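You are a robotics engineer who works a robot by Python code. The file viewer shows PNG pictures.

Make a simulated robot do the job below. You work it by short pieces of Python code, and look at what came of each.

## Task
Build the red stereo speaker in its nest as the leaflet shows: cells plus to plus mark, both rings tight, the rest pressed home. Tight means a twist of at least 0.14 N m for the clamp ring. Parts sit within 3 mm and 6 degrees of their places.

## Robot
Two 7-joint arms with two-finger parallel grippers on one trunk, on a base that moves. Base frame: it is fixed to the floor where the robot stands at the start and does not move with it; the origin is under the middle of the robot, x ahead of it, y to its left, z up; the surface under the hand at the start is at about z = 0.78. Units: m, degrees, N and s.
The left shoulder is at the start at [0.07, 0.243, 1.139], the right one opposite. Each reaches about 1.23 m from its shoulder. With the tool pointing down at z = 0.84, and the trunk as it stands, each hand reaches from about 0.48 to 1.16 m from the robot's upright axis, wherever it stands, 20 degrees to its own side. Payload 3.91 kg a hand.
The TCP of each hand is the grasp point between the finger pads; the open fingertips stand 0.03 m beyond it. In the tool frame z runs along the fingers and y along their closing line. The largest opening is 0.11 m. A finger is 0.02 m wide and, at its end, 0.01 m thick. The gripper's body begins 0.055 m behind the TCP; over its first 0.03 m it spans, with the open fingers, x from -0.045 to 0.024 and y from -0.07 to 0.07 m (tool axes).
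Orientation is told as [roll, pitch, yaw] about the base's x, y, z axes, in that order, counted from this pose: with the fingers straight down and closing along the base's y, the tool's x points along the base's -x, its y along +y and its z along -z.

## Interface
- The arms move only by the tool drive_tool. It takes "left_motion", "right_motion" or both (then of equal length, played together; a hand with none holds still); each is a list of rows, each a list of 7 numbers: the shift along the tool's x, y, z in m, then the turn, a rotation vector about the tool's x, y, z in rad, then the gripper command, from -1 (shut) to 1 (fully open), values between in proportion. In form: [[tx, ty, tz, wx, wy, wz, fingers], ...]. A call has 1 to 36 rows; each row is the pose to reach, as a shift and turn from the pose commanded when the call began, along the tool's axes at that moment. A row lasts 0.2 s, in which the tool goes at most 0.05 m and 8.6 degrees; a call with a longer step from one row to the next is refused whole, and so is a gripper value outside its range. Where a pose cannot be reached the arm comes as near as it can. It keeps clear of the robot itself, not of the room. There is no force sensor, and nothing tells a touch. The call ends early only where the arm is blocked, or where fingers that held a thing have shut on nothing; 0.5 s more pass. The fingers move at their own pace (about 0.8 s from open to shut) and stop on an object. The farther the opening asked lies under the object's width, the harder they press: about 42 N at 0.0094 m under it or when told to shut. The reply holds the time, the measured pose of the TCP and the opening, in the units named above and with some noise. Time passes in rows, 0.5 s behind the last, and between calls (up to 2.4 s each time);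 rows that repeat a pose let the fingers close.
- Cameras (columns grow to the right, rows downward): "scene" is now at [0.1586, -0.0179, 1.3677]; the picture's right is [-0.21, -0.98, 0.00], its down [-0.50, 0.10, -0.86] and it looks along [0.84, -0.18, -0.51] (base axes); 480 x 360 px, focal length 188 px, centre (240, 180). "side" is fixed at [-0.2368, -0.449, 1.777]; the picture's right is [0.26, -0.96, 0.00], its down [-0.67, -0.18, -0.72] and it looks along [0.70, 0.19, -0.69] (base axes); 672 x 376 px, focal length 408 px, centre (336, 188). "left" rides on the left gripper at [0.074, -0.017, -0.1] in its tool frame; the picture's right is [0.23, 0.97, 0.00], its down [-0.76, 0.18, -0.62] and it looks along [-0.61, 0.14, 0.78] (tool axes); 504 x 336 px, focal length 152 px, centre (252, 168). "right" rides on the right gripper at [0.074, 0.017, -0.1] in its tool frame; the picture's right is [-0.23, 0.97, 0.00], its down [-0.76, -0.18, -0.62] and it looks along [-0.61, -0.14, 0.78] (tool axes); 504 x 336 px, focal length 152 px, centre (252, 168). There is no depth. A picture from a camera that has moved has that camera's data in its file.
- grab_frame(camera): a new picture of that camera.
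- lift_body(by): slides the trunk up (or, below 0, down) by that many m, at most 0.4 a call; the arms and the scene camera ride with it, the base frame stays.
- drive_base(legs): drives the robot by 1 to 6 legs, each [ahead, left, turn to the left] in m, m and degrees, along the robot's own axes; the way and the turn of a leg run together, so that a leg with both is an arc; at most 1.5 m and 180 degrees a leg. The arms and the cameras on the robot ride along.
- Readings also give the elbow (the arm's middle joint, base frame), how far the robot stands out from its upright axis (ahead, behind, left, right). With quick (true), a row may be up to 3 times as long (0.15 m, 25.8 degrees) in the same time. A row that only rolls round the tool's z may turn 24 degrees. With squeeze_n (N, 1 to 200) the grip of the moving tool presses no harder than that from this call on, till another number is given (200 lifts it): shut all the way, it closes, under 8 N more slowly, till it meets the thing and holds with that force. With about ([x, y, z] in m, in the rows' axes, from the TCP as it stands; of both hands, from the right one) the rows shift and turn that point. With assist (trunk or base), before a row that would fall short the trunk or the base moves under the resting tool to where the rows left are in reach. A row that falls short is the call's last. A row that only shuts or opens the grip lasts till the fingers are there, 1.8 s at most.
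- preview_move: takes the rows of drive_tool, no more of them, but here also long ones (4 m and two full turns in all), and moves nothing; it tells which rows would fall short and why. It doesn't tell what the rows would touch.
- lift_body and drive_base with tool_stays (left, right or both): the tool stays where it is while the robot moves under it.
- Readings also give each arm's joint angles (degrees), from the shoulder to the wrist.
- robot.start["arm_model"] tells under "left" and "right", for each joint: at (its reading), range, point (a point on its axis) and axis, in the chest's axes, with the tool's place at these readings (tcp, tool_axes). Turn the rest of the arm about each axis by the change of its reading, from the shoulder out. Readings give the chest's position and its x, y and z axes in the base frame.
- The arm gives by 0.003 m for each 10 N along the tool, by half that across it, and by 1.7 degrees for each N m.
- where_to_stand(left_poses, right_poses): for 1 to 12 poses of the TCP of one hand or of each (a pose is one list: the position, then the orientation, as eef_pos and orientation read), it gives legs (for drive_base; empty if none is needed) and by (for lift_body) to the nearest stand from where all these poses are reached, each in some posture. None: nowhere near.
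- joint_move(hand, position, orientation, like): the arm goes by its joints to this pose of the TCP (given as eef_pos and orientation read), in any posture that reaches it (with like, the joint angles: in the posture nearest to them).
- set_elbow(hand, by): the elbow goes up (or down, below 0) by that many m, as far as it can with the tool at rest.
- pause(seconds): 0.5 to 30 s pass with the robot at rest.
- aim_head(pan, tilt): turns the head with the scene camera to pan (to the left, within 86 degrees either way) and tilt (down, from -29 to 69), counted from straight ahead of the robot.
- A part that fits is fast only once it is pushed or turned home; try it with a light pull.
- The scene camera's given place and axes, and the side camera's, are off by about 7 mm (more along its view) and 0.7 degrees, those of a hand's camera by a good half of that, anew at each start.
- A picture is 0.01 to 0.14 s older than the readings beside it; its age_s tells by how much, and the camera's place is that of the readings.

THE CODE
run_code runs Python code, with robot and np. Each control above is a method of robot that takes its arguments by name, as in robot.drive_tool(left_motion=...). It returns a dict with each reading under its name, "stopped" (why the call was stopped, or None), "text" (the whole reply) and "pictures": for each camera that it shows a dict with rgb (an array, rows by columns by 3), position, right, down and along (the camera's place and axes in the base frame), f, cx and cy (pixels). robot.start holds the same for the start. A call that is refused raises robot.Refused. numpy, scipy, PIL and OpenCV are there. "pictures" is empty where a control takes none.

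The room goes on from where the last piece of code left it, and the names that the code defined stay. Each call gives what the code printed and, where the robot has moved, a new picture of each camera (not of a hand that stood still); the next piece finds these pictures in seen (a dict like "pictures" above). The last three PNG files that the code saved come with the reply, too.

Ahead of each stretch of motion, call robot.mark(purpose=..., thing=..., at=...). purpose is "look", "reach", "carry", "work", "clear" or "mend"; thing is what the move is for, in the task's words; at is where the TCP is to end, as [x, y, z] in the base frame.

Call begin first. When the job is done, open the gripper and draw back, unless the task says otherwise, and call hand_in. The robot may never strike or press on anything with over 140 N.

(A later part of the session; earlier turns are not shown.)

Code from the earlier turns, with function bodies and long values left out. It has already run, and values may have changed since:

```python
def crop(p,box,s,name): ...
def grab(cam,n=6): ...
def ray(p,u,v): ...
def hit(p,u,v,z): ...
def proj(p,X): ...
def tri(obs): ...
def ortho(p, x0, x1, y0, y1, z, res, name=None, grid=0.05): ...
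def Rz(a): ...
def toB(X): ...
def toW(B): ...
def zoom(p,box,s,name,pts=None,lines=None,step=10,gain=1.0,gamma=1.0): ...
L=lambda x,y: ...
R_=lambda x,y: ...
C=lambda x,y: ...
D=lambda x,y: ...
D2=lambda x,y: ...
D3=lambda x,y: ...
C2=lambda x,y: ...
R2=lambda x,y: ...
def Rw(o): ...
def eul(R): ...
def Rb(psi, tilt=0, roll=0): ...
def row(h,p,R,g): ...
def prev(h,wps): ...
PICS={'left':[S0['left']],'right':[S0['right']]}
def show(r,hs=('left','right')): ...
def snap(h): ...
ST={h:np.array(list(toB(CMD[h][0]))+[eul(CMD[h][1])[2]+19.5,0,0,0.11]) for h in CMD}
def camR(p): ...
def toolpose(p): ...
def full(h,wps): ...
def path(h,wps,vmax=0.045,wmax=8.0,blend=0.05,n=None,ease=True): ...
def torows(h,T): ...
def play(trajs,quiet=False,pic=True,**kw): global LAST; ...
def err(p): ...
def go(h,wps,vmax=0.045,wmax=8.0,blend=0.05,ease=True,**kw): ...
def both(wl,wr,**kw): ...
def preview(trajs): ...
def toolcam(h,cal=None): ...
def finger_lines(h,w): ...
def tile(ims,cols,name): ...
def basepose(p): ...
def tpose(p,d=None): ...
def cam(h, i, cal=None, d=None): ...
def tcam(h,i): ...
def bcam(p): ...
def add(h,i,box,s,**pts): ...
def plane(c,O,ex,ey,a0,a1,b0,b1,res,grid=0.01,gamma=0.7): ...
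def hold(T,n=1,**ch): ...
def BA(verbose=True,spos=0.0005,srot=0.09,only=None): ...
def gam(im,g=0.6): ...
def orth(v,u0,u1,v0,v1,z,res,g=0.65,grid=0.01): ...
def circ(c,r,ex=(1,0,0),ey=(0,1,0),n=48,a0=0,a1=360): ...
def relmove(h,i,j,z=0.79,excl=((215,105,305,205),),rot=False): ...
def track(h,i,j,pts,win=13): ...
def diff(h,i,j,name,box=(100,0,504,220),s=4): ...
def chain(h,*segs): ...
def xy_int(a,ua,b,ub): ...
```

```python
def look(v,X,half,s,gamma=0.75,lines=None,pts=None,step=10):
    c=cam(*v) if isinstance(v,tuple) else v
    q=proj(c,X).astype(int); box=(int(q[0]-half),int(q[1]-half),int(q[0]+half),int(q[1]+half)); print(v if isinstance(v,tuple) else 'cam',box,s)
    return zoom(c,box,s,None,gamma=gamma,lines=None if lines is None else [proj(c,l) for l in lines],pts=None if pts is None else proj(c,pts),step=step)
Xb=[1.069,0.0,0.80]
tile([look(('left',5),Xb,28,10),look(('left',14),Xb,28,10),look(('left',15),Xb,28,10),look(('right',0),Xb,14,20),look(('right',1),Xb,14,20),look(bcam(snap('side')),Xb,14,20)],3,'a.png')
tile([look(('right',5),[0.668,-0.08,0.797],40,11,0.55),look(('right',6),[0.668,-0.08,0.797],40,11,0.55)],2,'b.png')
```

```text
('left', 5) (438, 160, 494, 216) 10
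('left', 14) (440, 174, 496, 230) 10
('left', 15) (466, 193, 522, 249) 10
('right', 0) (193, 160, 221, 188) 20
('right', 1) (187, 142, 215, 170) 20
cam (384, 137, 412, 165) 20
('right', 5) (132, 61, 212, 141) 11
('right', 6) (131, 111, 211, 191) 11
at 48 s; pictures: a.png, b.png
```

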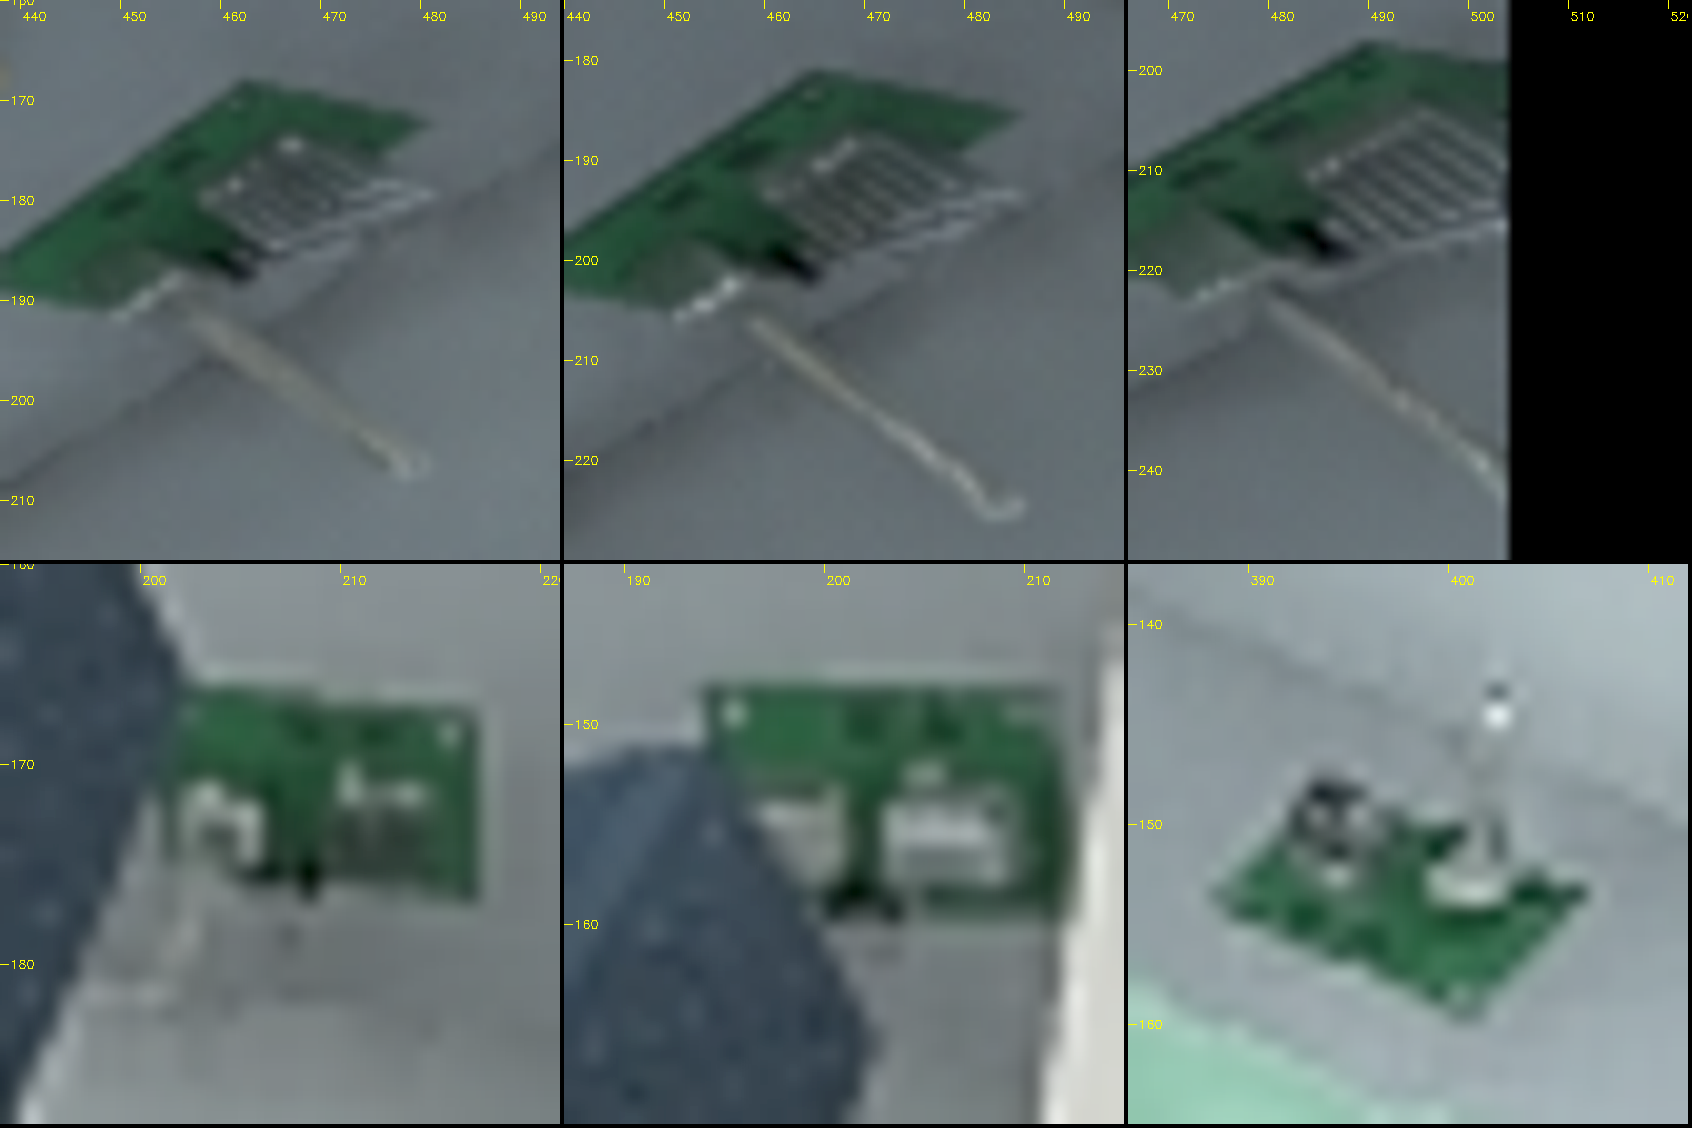

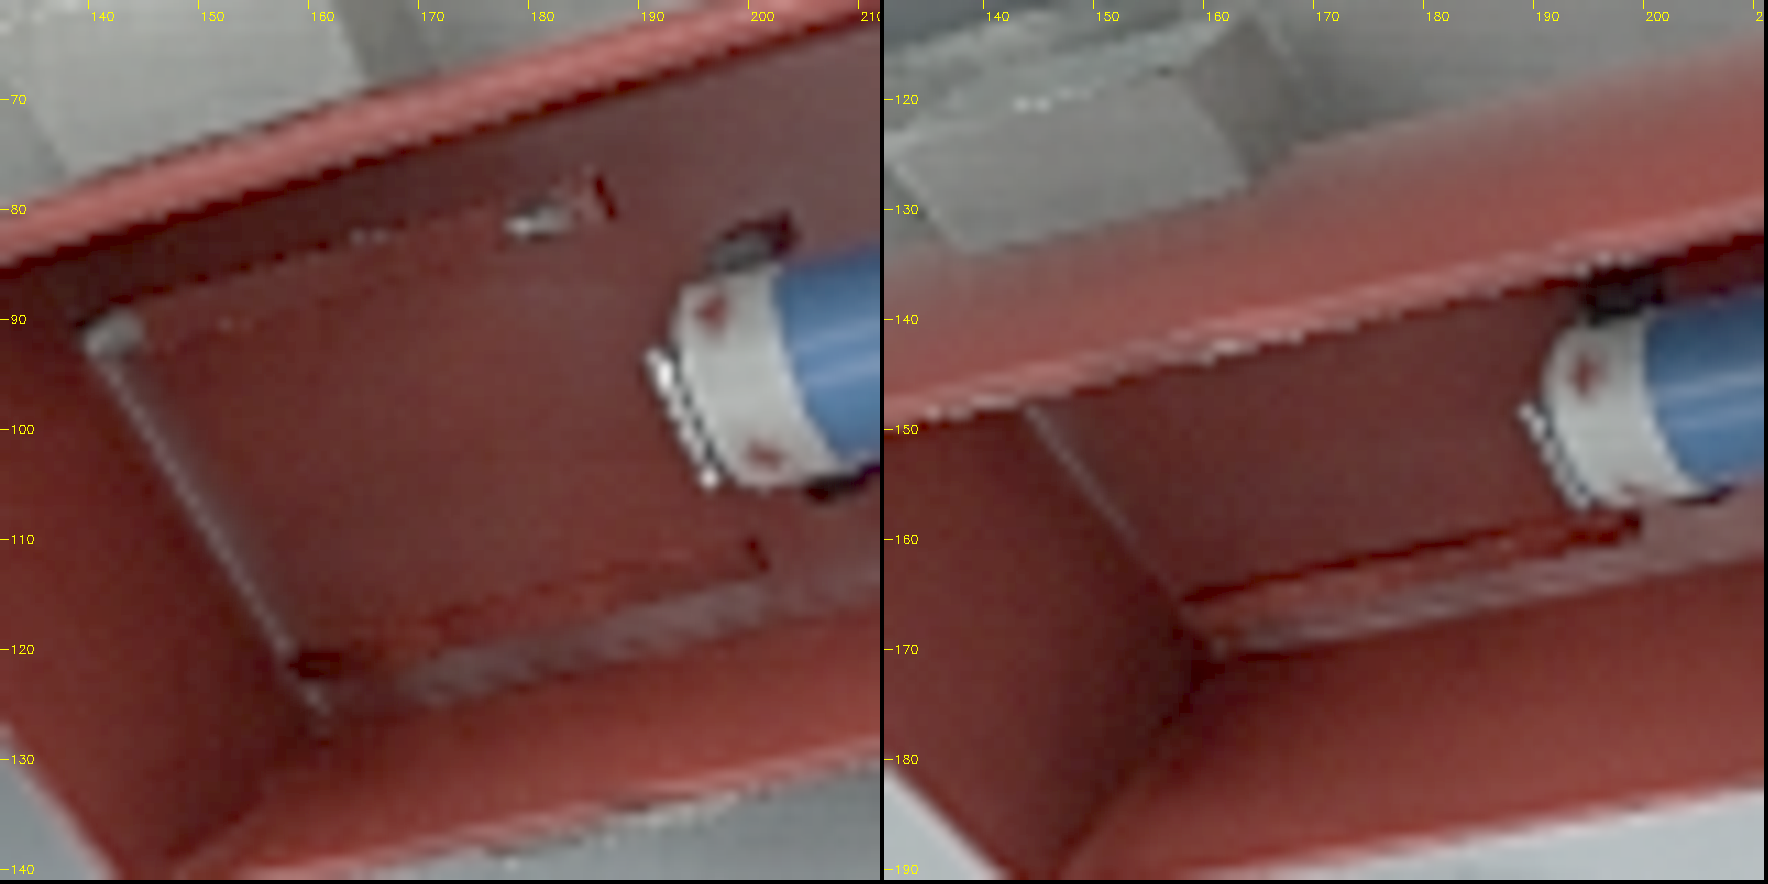

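```python
print(tri([(cam('left',5),438+41.0,160+46.3),(cam('left',14),440+43.8,174+50.7),(cam('right',0),193+130/20,160+426/20)]))
robot.mark(purpose='clear',thing='yellow cell clip',at=list(toW([0.6695,0.021,0.89])))
T=path('right',[dict(z=0.8478)],vmax=0.008,ease=False)
r=play({'right':hold(T,1,w=0.026)}); PICS['right'][-1]['contact']=True
robot.mark(purpose='reach',thing='amplifier board',at=list(toW([1.069,-0.012,0.83])))
r=go('right',[dict(z=0.90),dict(u=1.055,v=-0.012,z=0.885,psi=0)],blend=0.03)
zoom(PICS['right'][-1],(80,60,340,220),6.5,'a.png',gamma=0.8)
tile([orth(('right',-1),1.03,1.13,-0.05,0.05,0.7815,0.00012),orth(('right',3),1.03,1.13,-0.05,0.05,0.7815,0.00012)],2,'b.png')
```

```text
(array([ 1.0731, -0.0162,  0.8329]), [array([-0.6,  1.2]), array([-1.9, -0.1]), array([1.1, 0.2])])
{"right joints allow a turn about the tool's z of": [260.0, -80.0]}
t 48.8 stopped: None
  right B [0.6687 0.0199 0.8489] ori [-0.1, 0.1, -21.1] w 0.0255 err mm [-0.8 -0.8  1.1] deg [-0.1  0.1  0.1] q [76.3, 60.3, -87.6, 133.5, -101.9, 87.8, -90.6] elb [ 0.605 -0.476  1.073]
right pic 9
   cam-based TCP [0.6705 0.0202 0.8489] err mm [ 1.03 -0.47  1.06] deg [-0.19  0.08  0.02] w 0.0255
{"right joints allow a turn about the tool's z of": [300.0, -40.0]}
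t 51.7 stopped: None
  right B [ 1.0562 -0.0129  0.8844] ori [0.0, 0.3, -19.7] w 0.0255 err mm [ 1.2 -0.9 -0.6] deg [ 0.   0.3 -0.2] q [82.4, 45.9, -83.8, 80.2, -95.4, 89.6, -131.4] elb [ 0.686 -0.364  1.091]
right pic 10
   cam-based TCP [ 1.0554 -0.0137  0.8862] err mm [ 0.37 -1.7   1.2 ] deg [-0.01  0.32 -0.13] w 0.0255
at 52 s; pictures: scene, right, side, a.png, b.png
```

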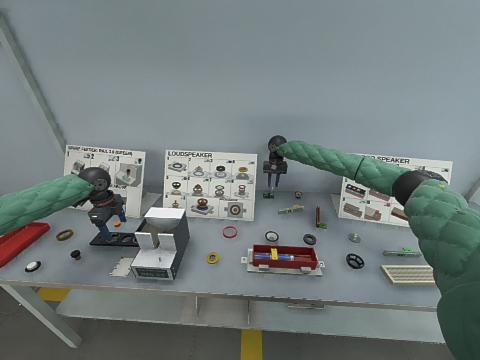

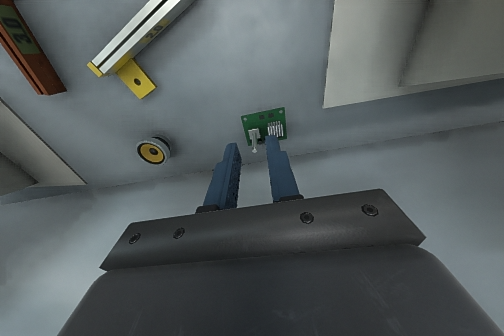

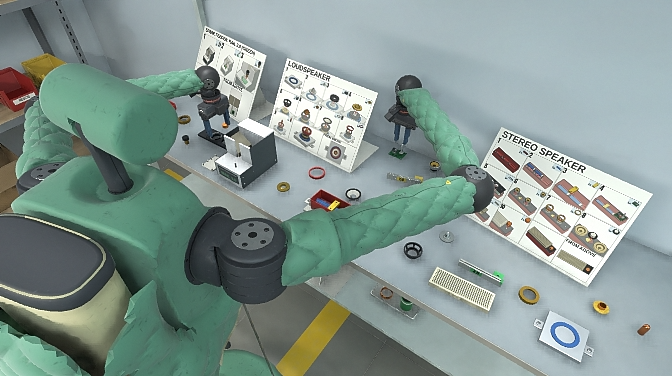

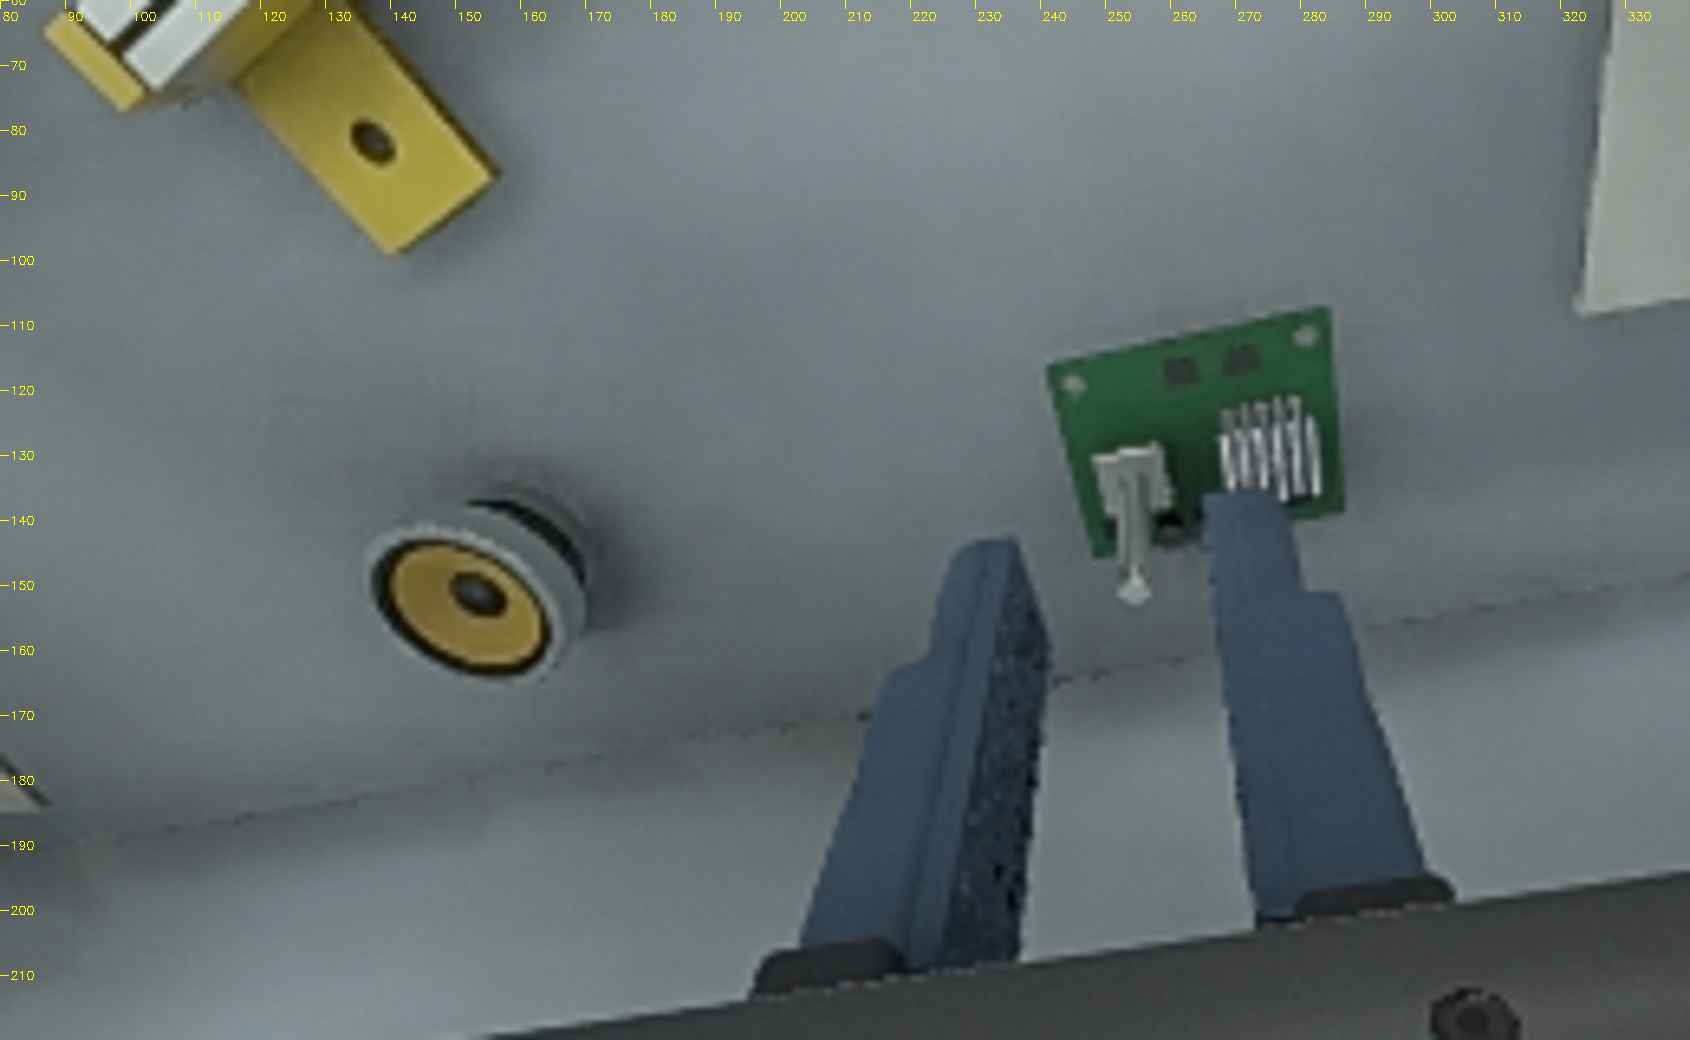

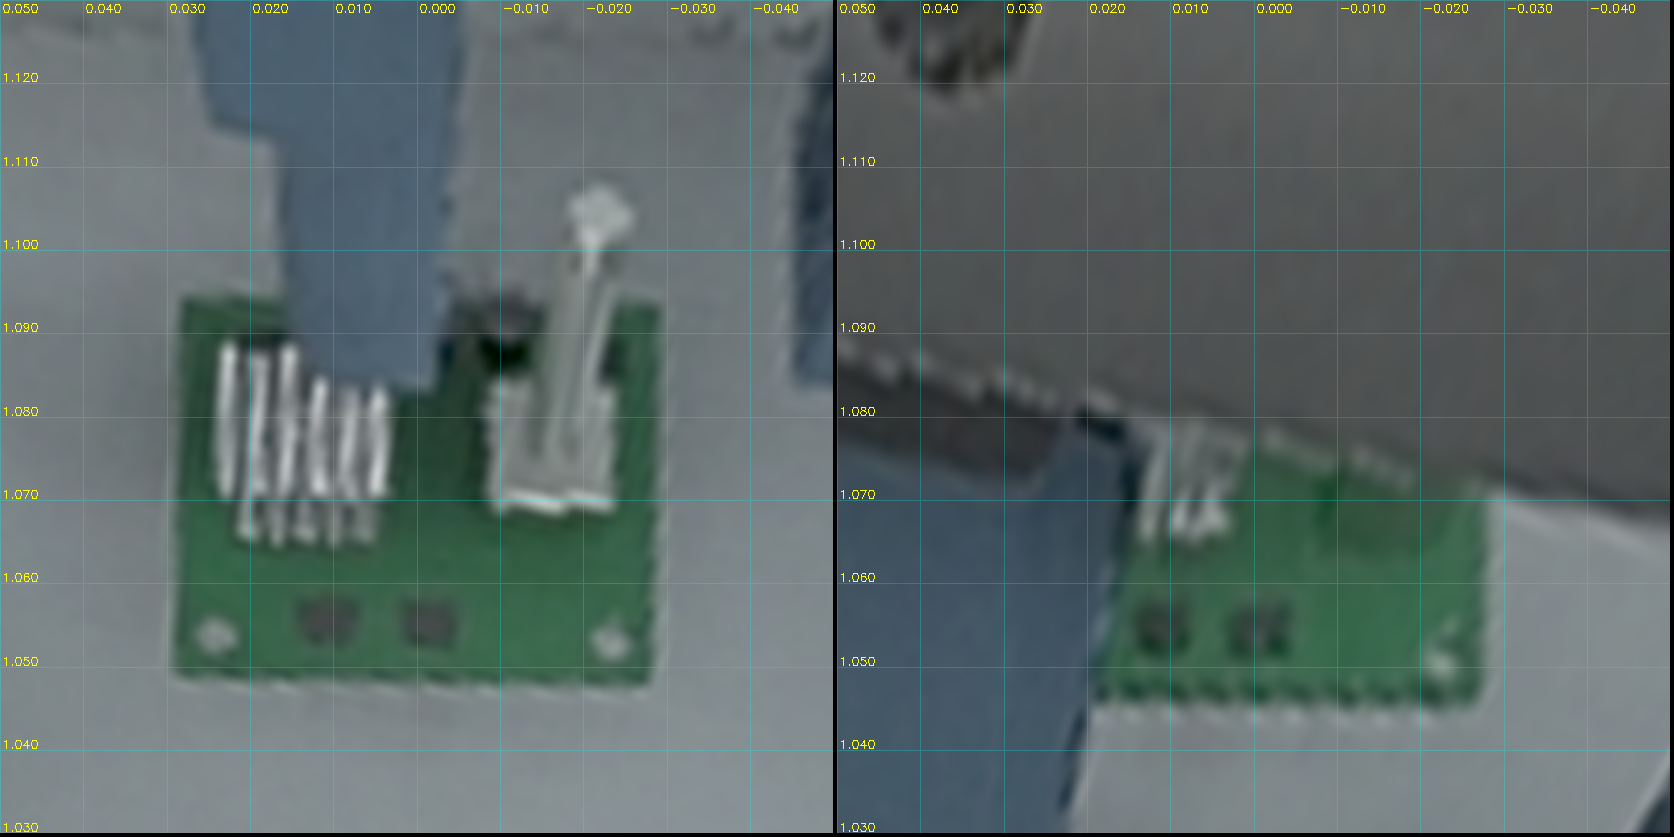

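```python
add('right',10,(80,60),6.5,yh=(373,142),l5=(1579,316),bh2=(1073,384))
add('right',3,(150,60),6.5,bh2=(668,888))
r=play({'right':hold(path('right',[dict(u=1.0702,v=-0.0142,z=0.868,psi=-1,w=0.018),dict(z=0.8285)],vmax=0.025,blend=0.01),1,w=0)})
tile([plane(tcam('right',-1),[0,0,0.047],[0,1,0],[-1,0,0],-0.03,0.06,-0.04,0.04,0.0001)],2,'a.png')
```

```text
{"right joints allow a turn about the tool's z of": [300.0, -30.0]}
t 53.6 stopped: None
  right B [ 1.0687 -0.0142  0.8282] ori [-0.1, 0.0, -20.3] w 0.0047 err mm [-1.5  0.  -0.3] deg [-0.1  0.   0.2] q [80.0, 44.4, -85.8, 76.7, -96.8, 85.2, -132.5] elb [ 0.689 -0.355  1.071]
right pic 11
   cam-based TCP [ 1.0696 -0.0152  0.8301] err mm [-0.58 -1.01  1.62] deg [-0.22 -0.04  0.13] w 0.0047
at 54 s; pictures: scene, right, side, a.png
```

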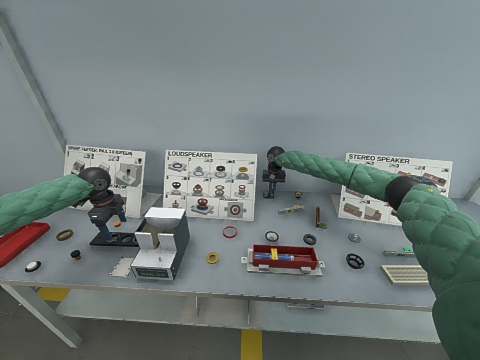

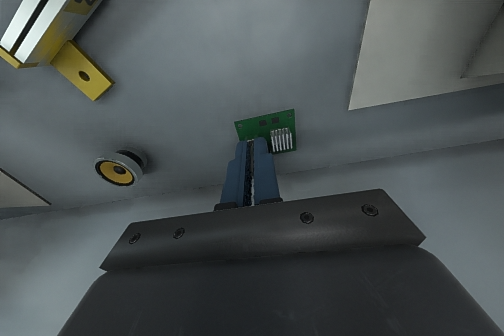

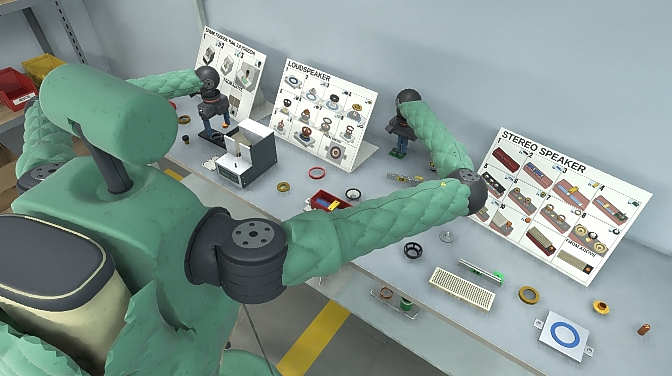

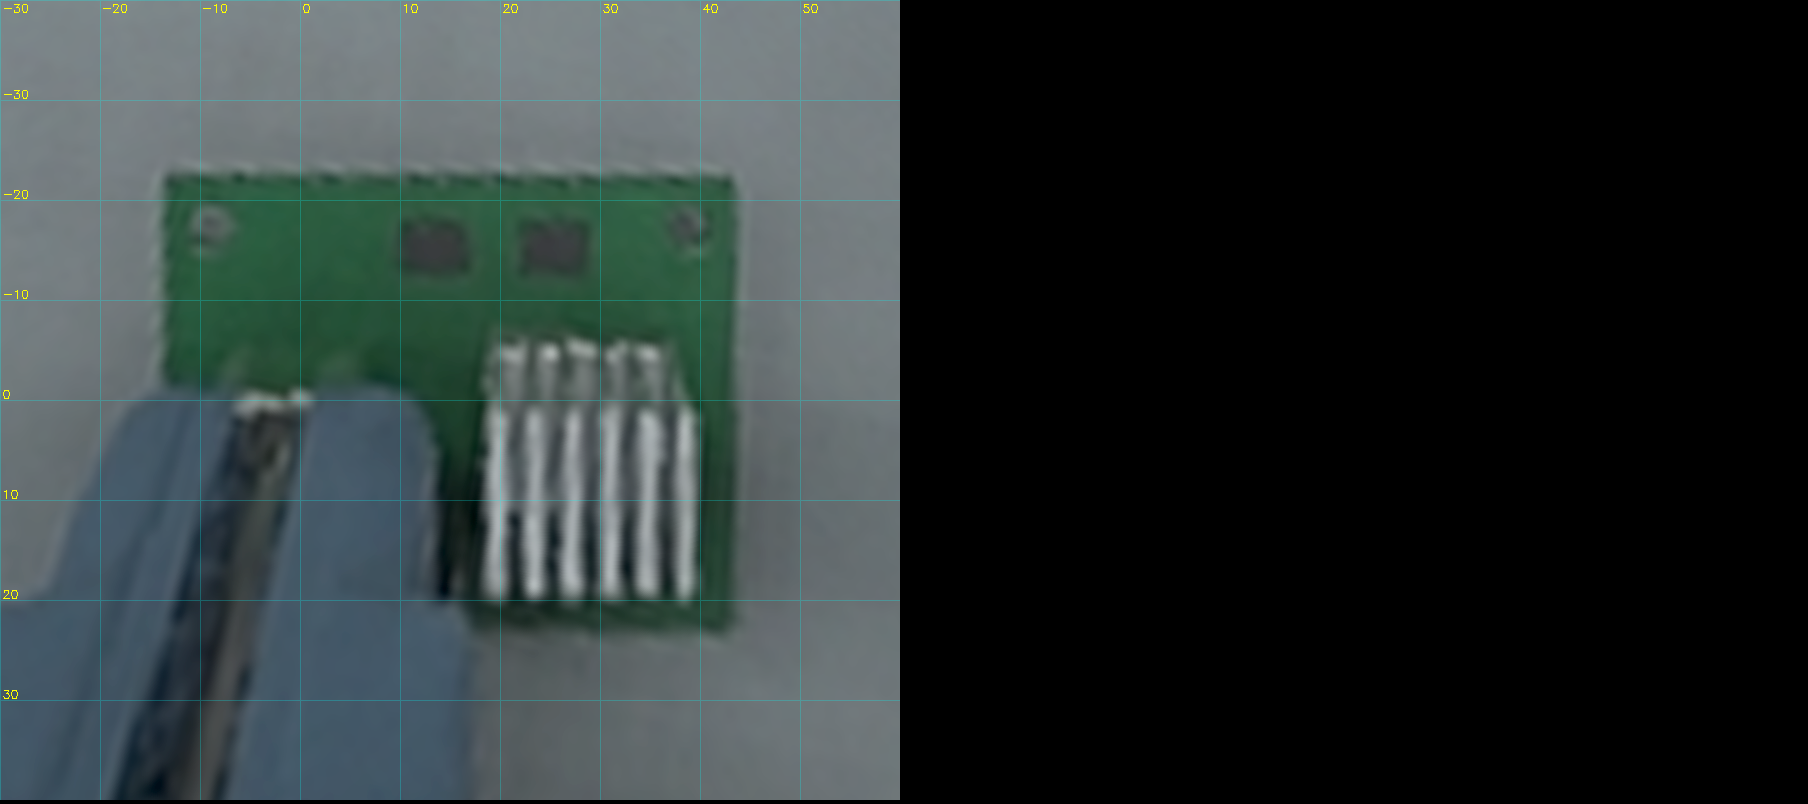

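```python
robot.mark(purpose='carry',thing='amplifier board',at=list(toW([0.6673,-0.097,0.8445])))
r=go('right',[dict(z=0.895,u=1.06),dict(u=0.70,v=-0.098,z=0.893,psi=-1.1)],blend=0.04)
tile([plane(tcam('right',i),[0,0,0.047],[0,1,0],[-1,0,0],-0.03,0.055,-0.04,0.04,0.0001) for i in (-2,-1)],2,'a.png')
tile([orth(('right',i),0.625,0.715,-0.14,0.12,0.7927,0.00015,0.55) for i in (5,-1)],1,'b.png')
tile([look(('right',5),[0.668,-0.08,0.797],40,11,0.55),look(('right',-1),[0.668,-0.08,0.797],40,11,0.55)],2,'c.png')
```

```text
{"right joints allow a turn about the tool's z of": [280.0, -60.0]}
t 56.4 stopped: None
  right B [ 0.699  -0.0985  0.8925] ori [-0.1, 0.0, -20.3] w 0.0047 err mm [-1.  -0.5 -0.5] deg [-0.1  0.   0.3] q [79.3, 74.7, -85.1, 133.0, -96.3, 87.8, -106.4] elb [ 0.507 -0.563  1.11 ]
right pic 12
   cam-based TCP [ 0.7008 -0.0989  0.8942] err mm [ 0.77 -0.89  1.22] deg [ 0.04 -0.18  0.22] w 0.0047
('right', 5) (132, 61, 212, 141) 11
('right', -1) (222, 51, 302, 131) 11
at 56 s; pictures: scene, right, side, a.png, b.png, c.png
```

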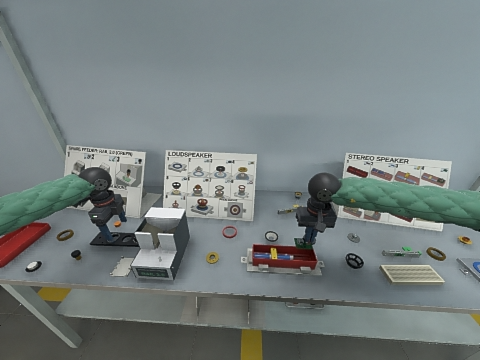

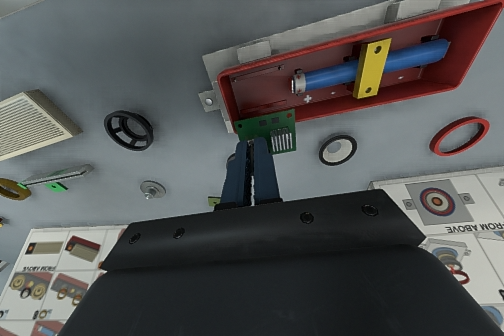

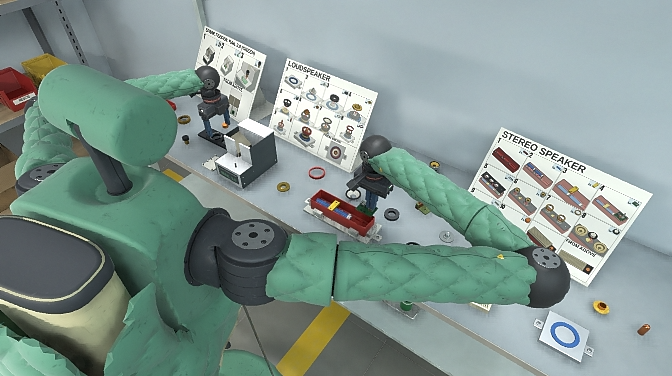

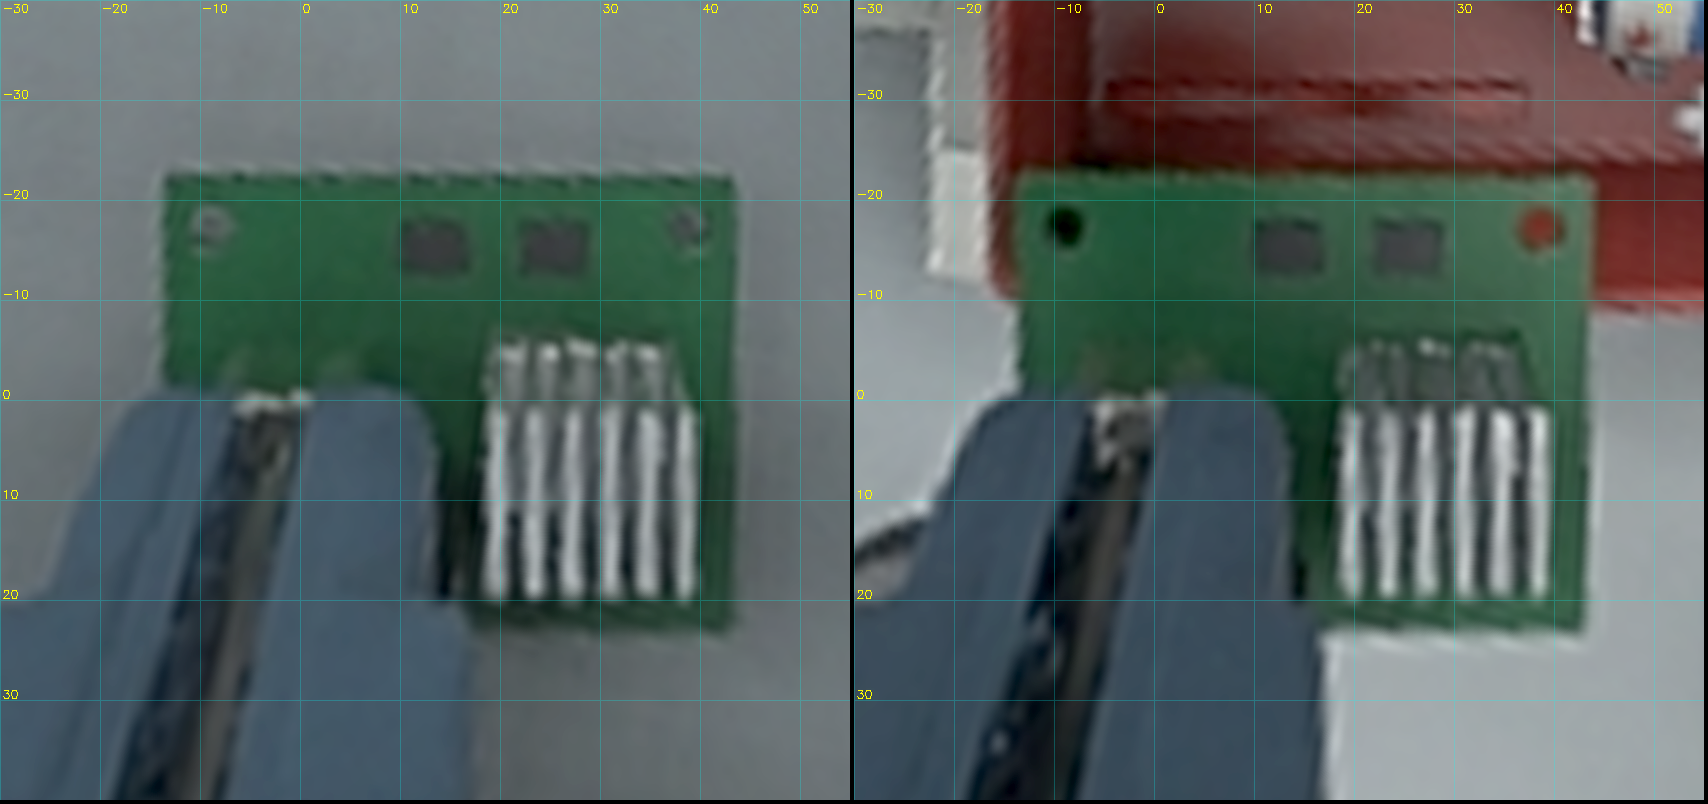

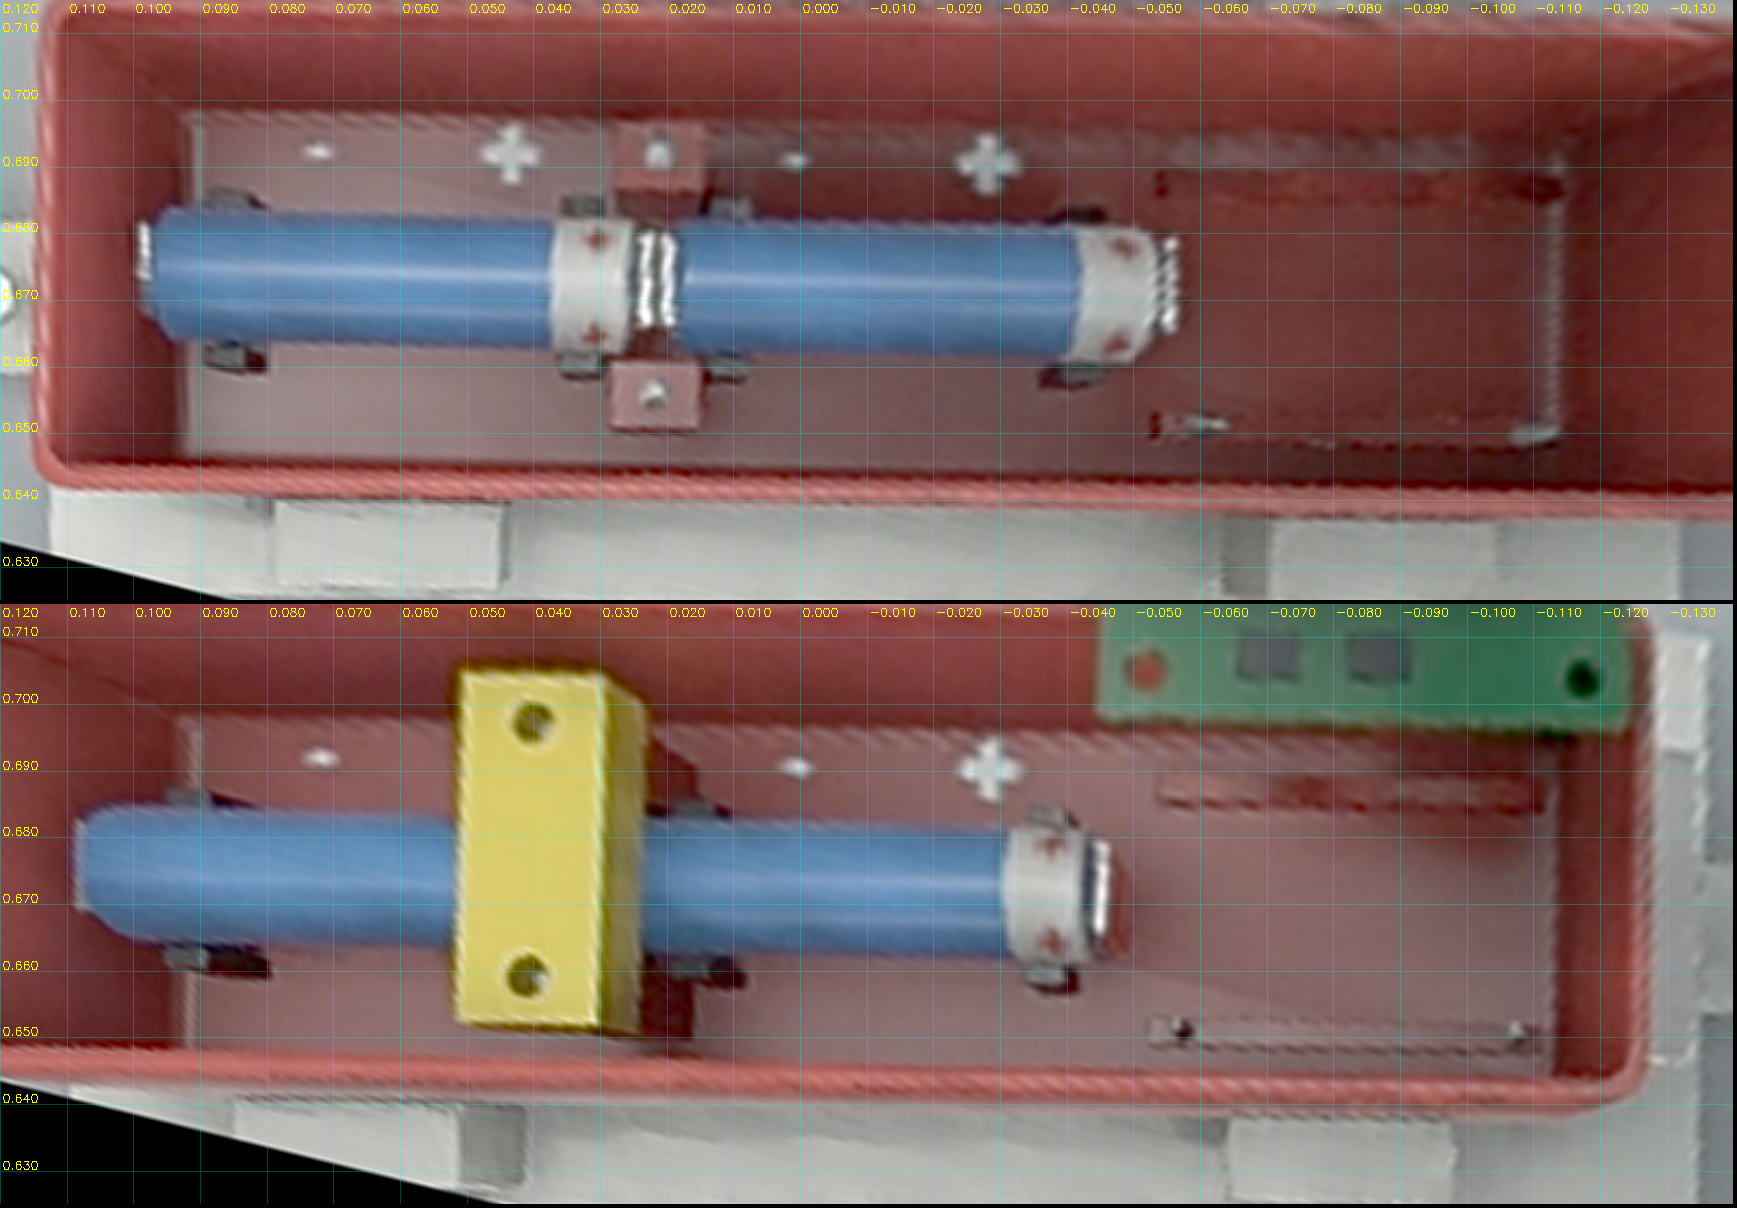

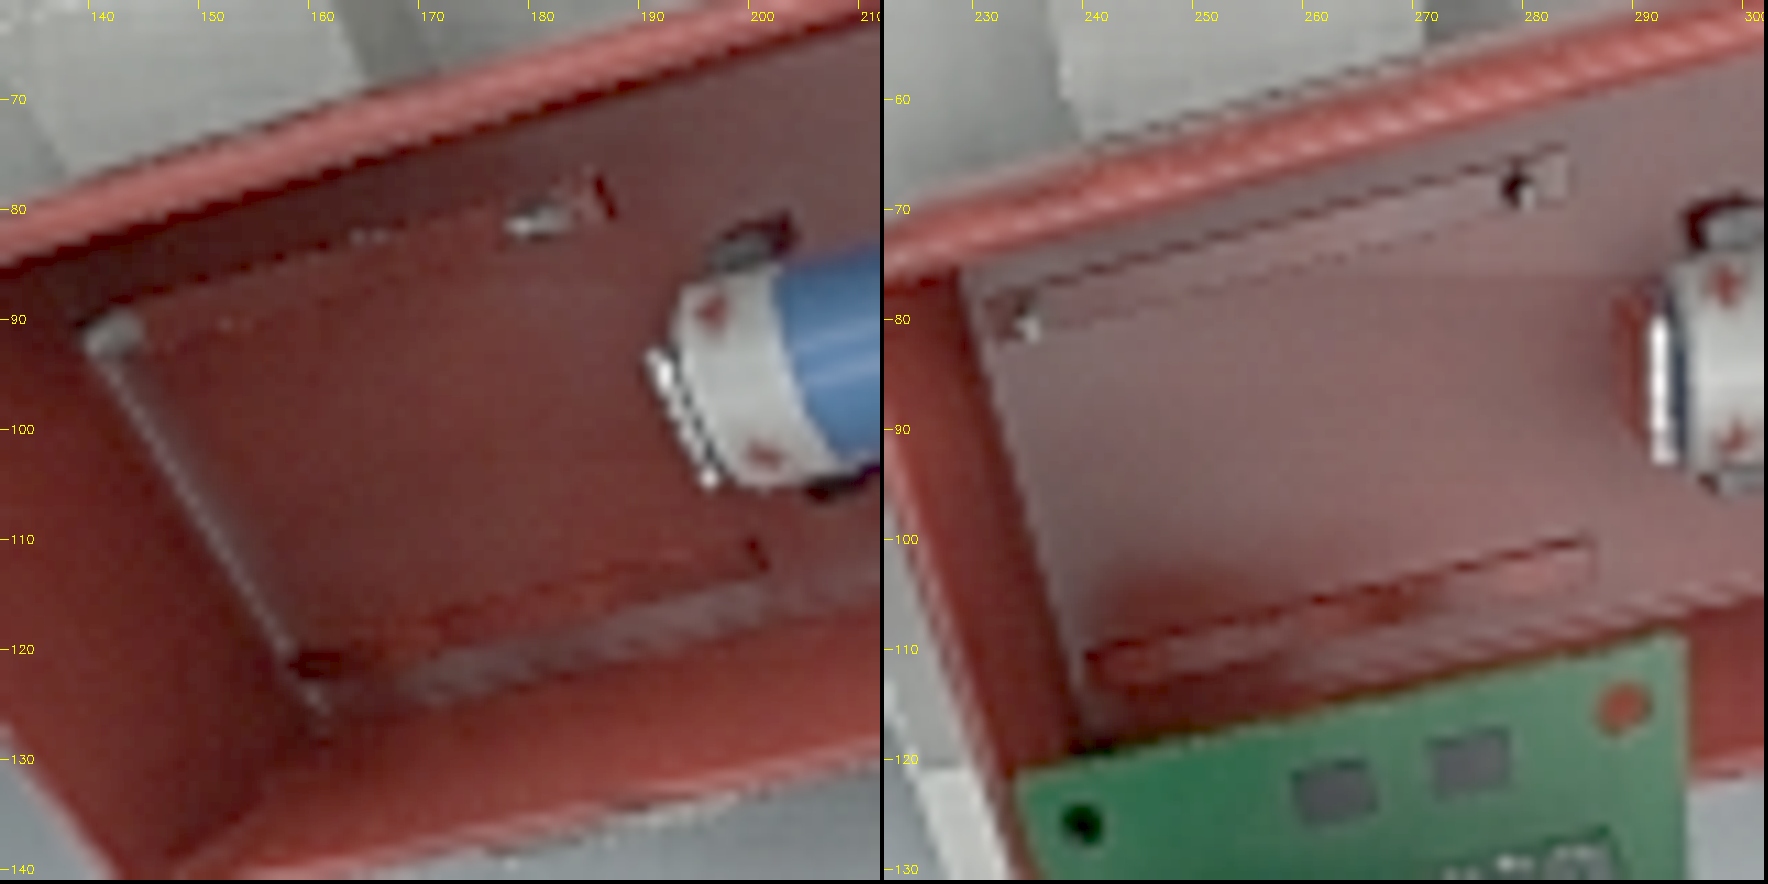

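```python
c=cam('right',-1)
pins=np.array([hit(c,222+637/11,51+191/11,0.800),hit(c,222+141/11,51+320/11,0.800)])
x,R=tpose(PICS['right'][-1])
holesT=np.array([[0.0169,0.0389,0.0478],[0.0171,-0.0090,0.0478]])
holes=x+holesT@R.T
print(pins,holes,x)
def yawv(a): d=a[0]-a[1]; return np.degrees(np.arctan2(-d[0],d[1]))
print(yawv(pins),yawv(holes),np.linalg.norm(pins[0]-pins[1]))
d=(pins-holes).mean(0); print(d)
tu,tv=ST['right'][0]+d[0],ST['right'][1]+d[1]; print(tu,tv)
r=go('right',[dict(u=tu,v=tv,z=0.889),dict(z=0.857)],vmax=0.02,blend=0.006)
tile([orth(('right',i),0.625,0.715,-0.14,0.12,0.7927,0.00015,0.55) for i in (-2,-1)],1,'a.png')
tile([orth(('right',i),0.625,0.715,-0.14,0.12,0.8315,0.00015,0.55) for i in (-2,-1)],1,'b.png')
print(tpose(PICS['right'][-1])[0])
```

```text
[[ 0.6503 -0.058   0.8   ]
 [ 0.6494 -0.1067  0.8   ]] [[ 0.6836 -0.0596  0.8455]
 [ 0.6826 -0.1075  0.8455]] [ 0.6998 -0.0987  0.8933]
-1.1385271997742619 -1.080454462614868 0.04876713385644825
[-0.0332  0.0012 -0.0455]
0.6667503089173263 -0.09679965817811158
{"right joints allow a turn about the tool's z of": [270.0, -60.0]}
t 58.2 stopped: None
  right B [ 0.6674 -0.096   0.8568] ori [-0.1, 0.0, -20.3] w 0.0047 err mm [ 0.7  0.8 -0.2] deg [-0.1  0.   0.3] q [75.4, 75.5, -86.5, 136.3, -100.7, 85.2, -103.6] elb [ 0.5   -0.567  1.096]
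right pic 13
   cam-based TCP [ 0.6677 -0.0971  0.8563] err mm [ 0.94 -0.32 -0.73] deg [-0.13 -0.02  0.31] w 0.0047
[ 0.6676 -0.0966  0.8565]
at 58 s; pictures: scene, right, side, a.png, b.png
```

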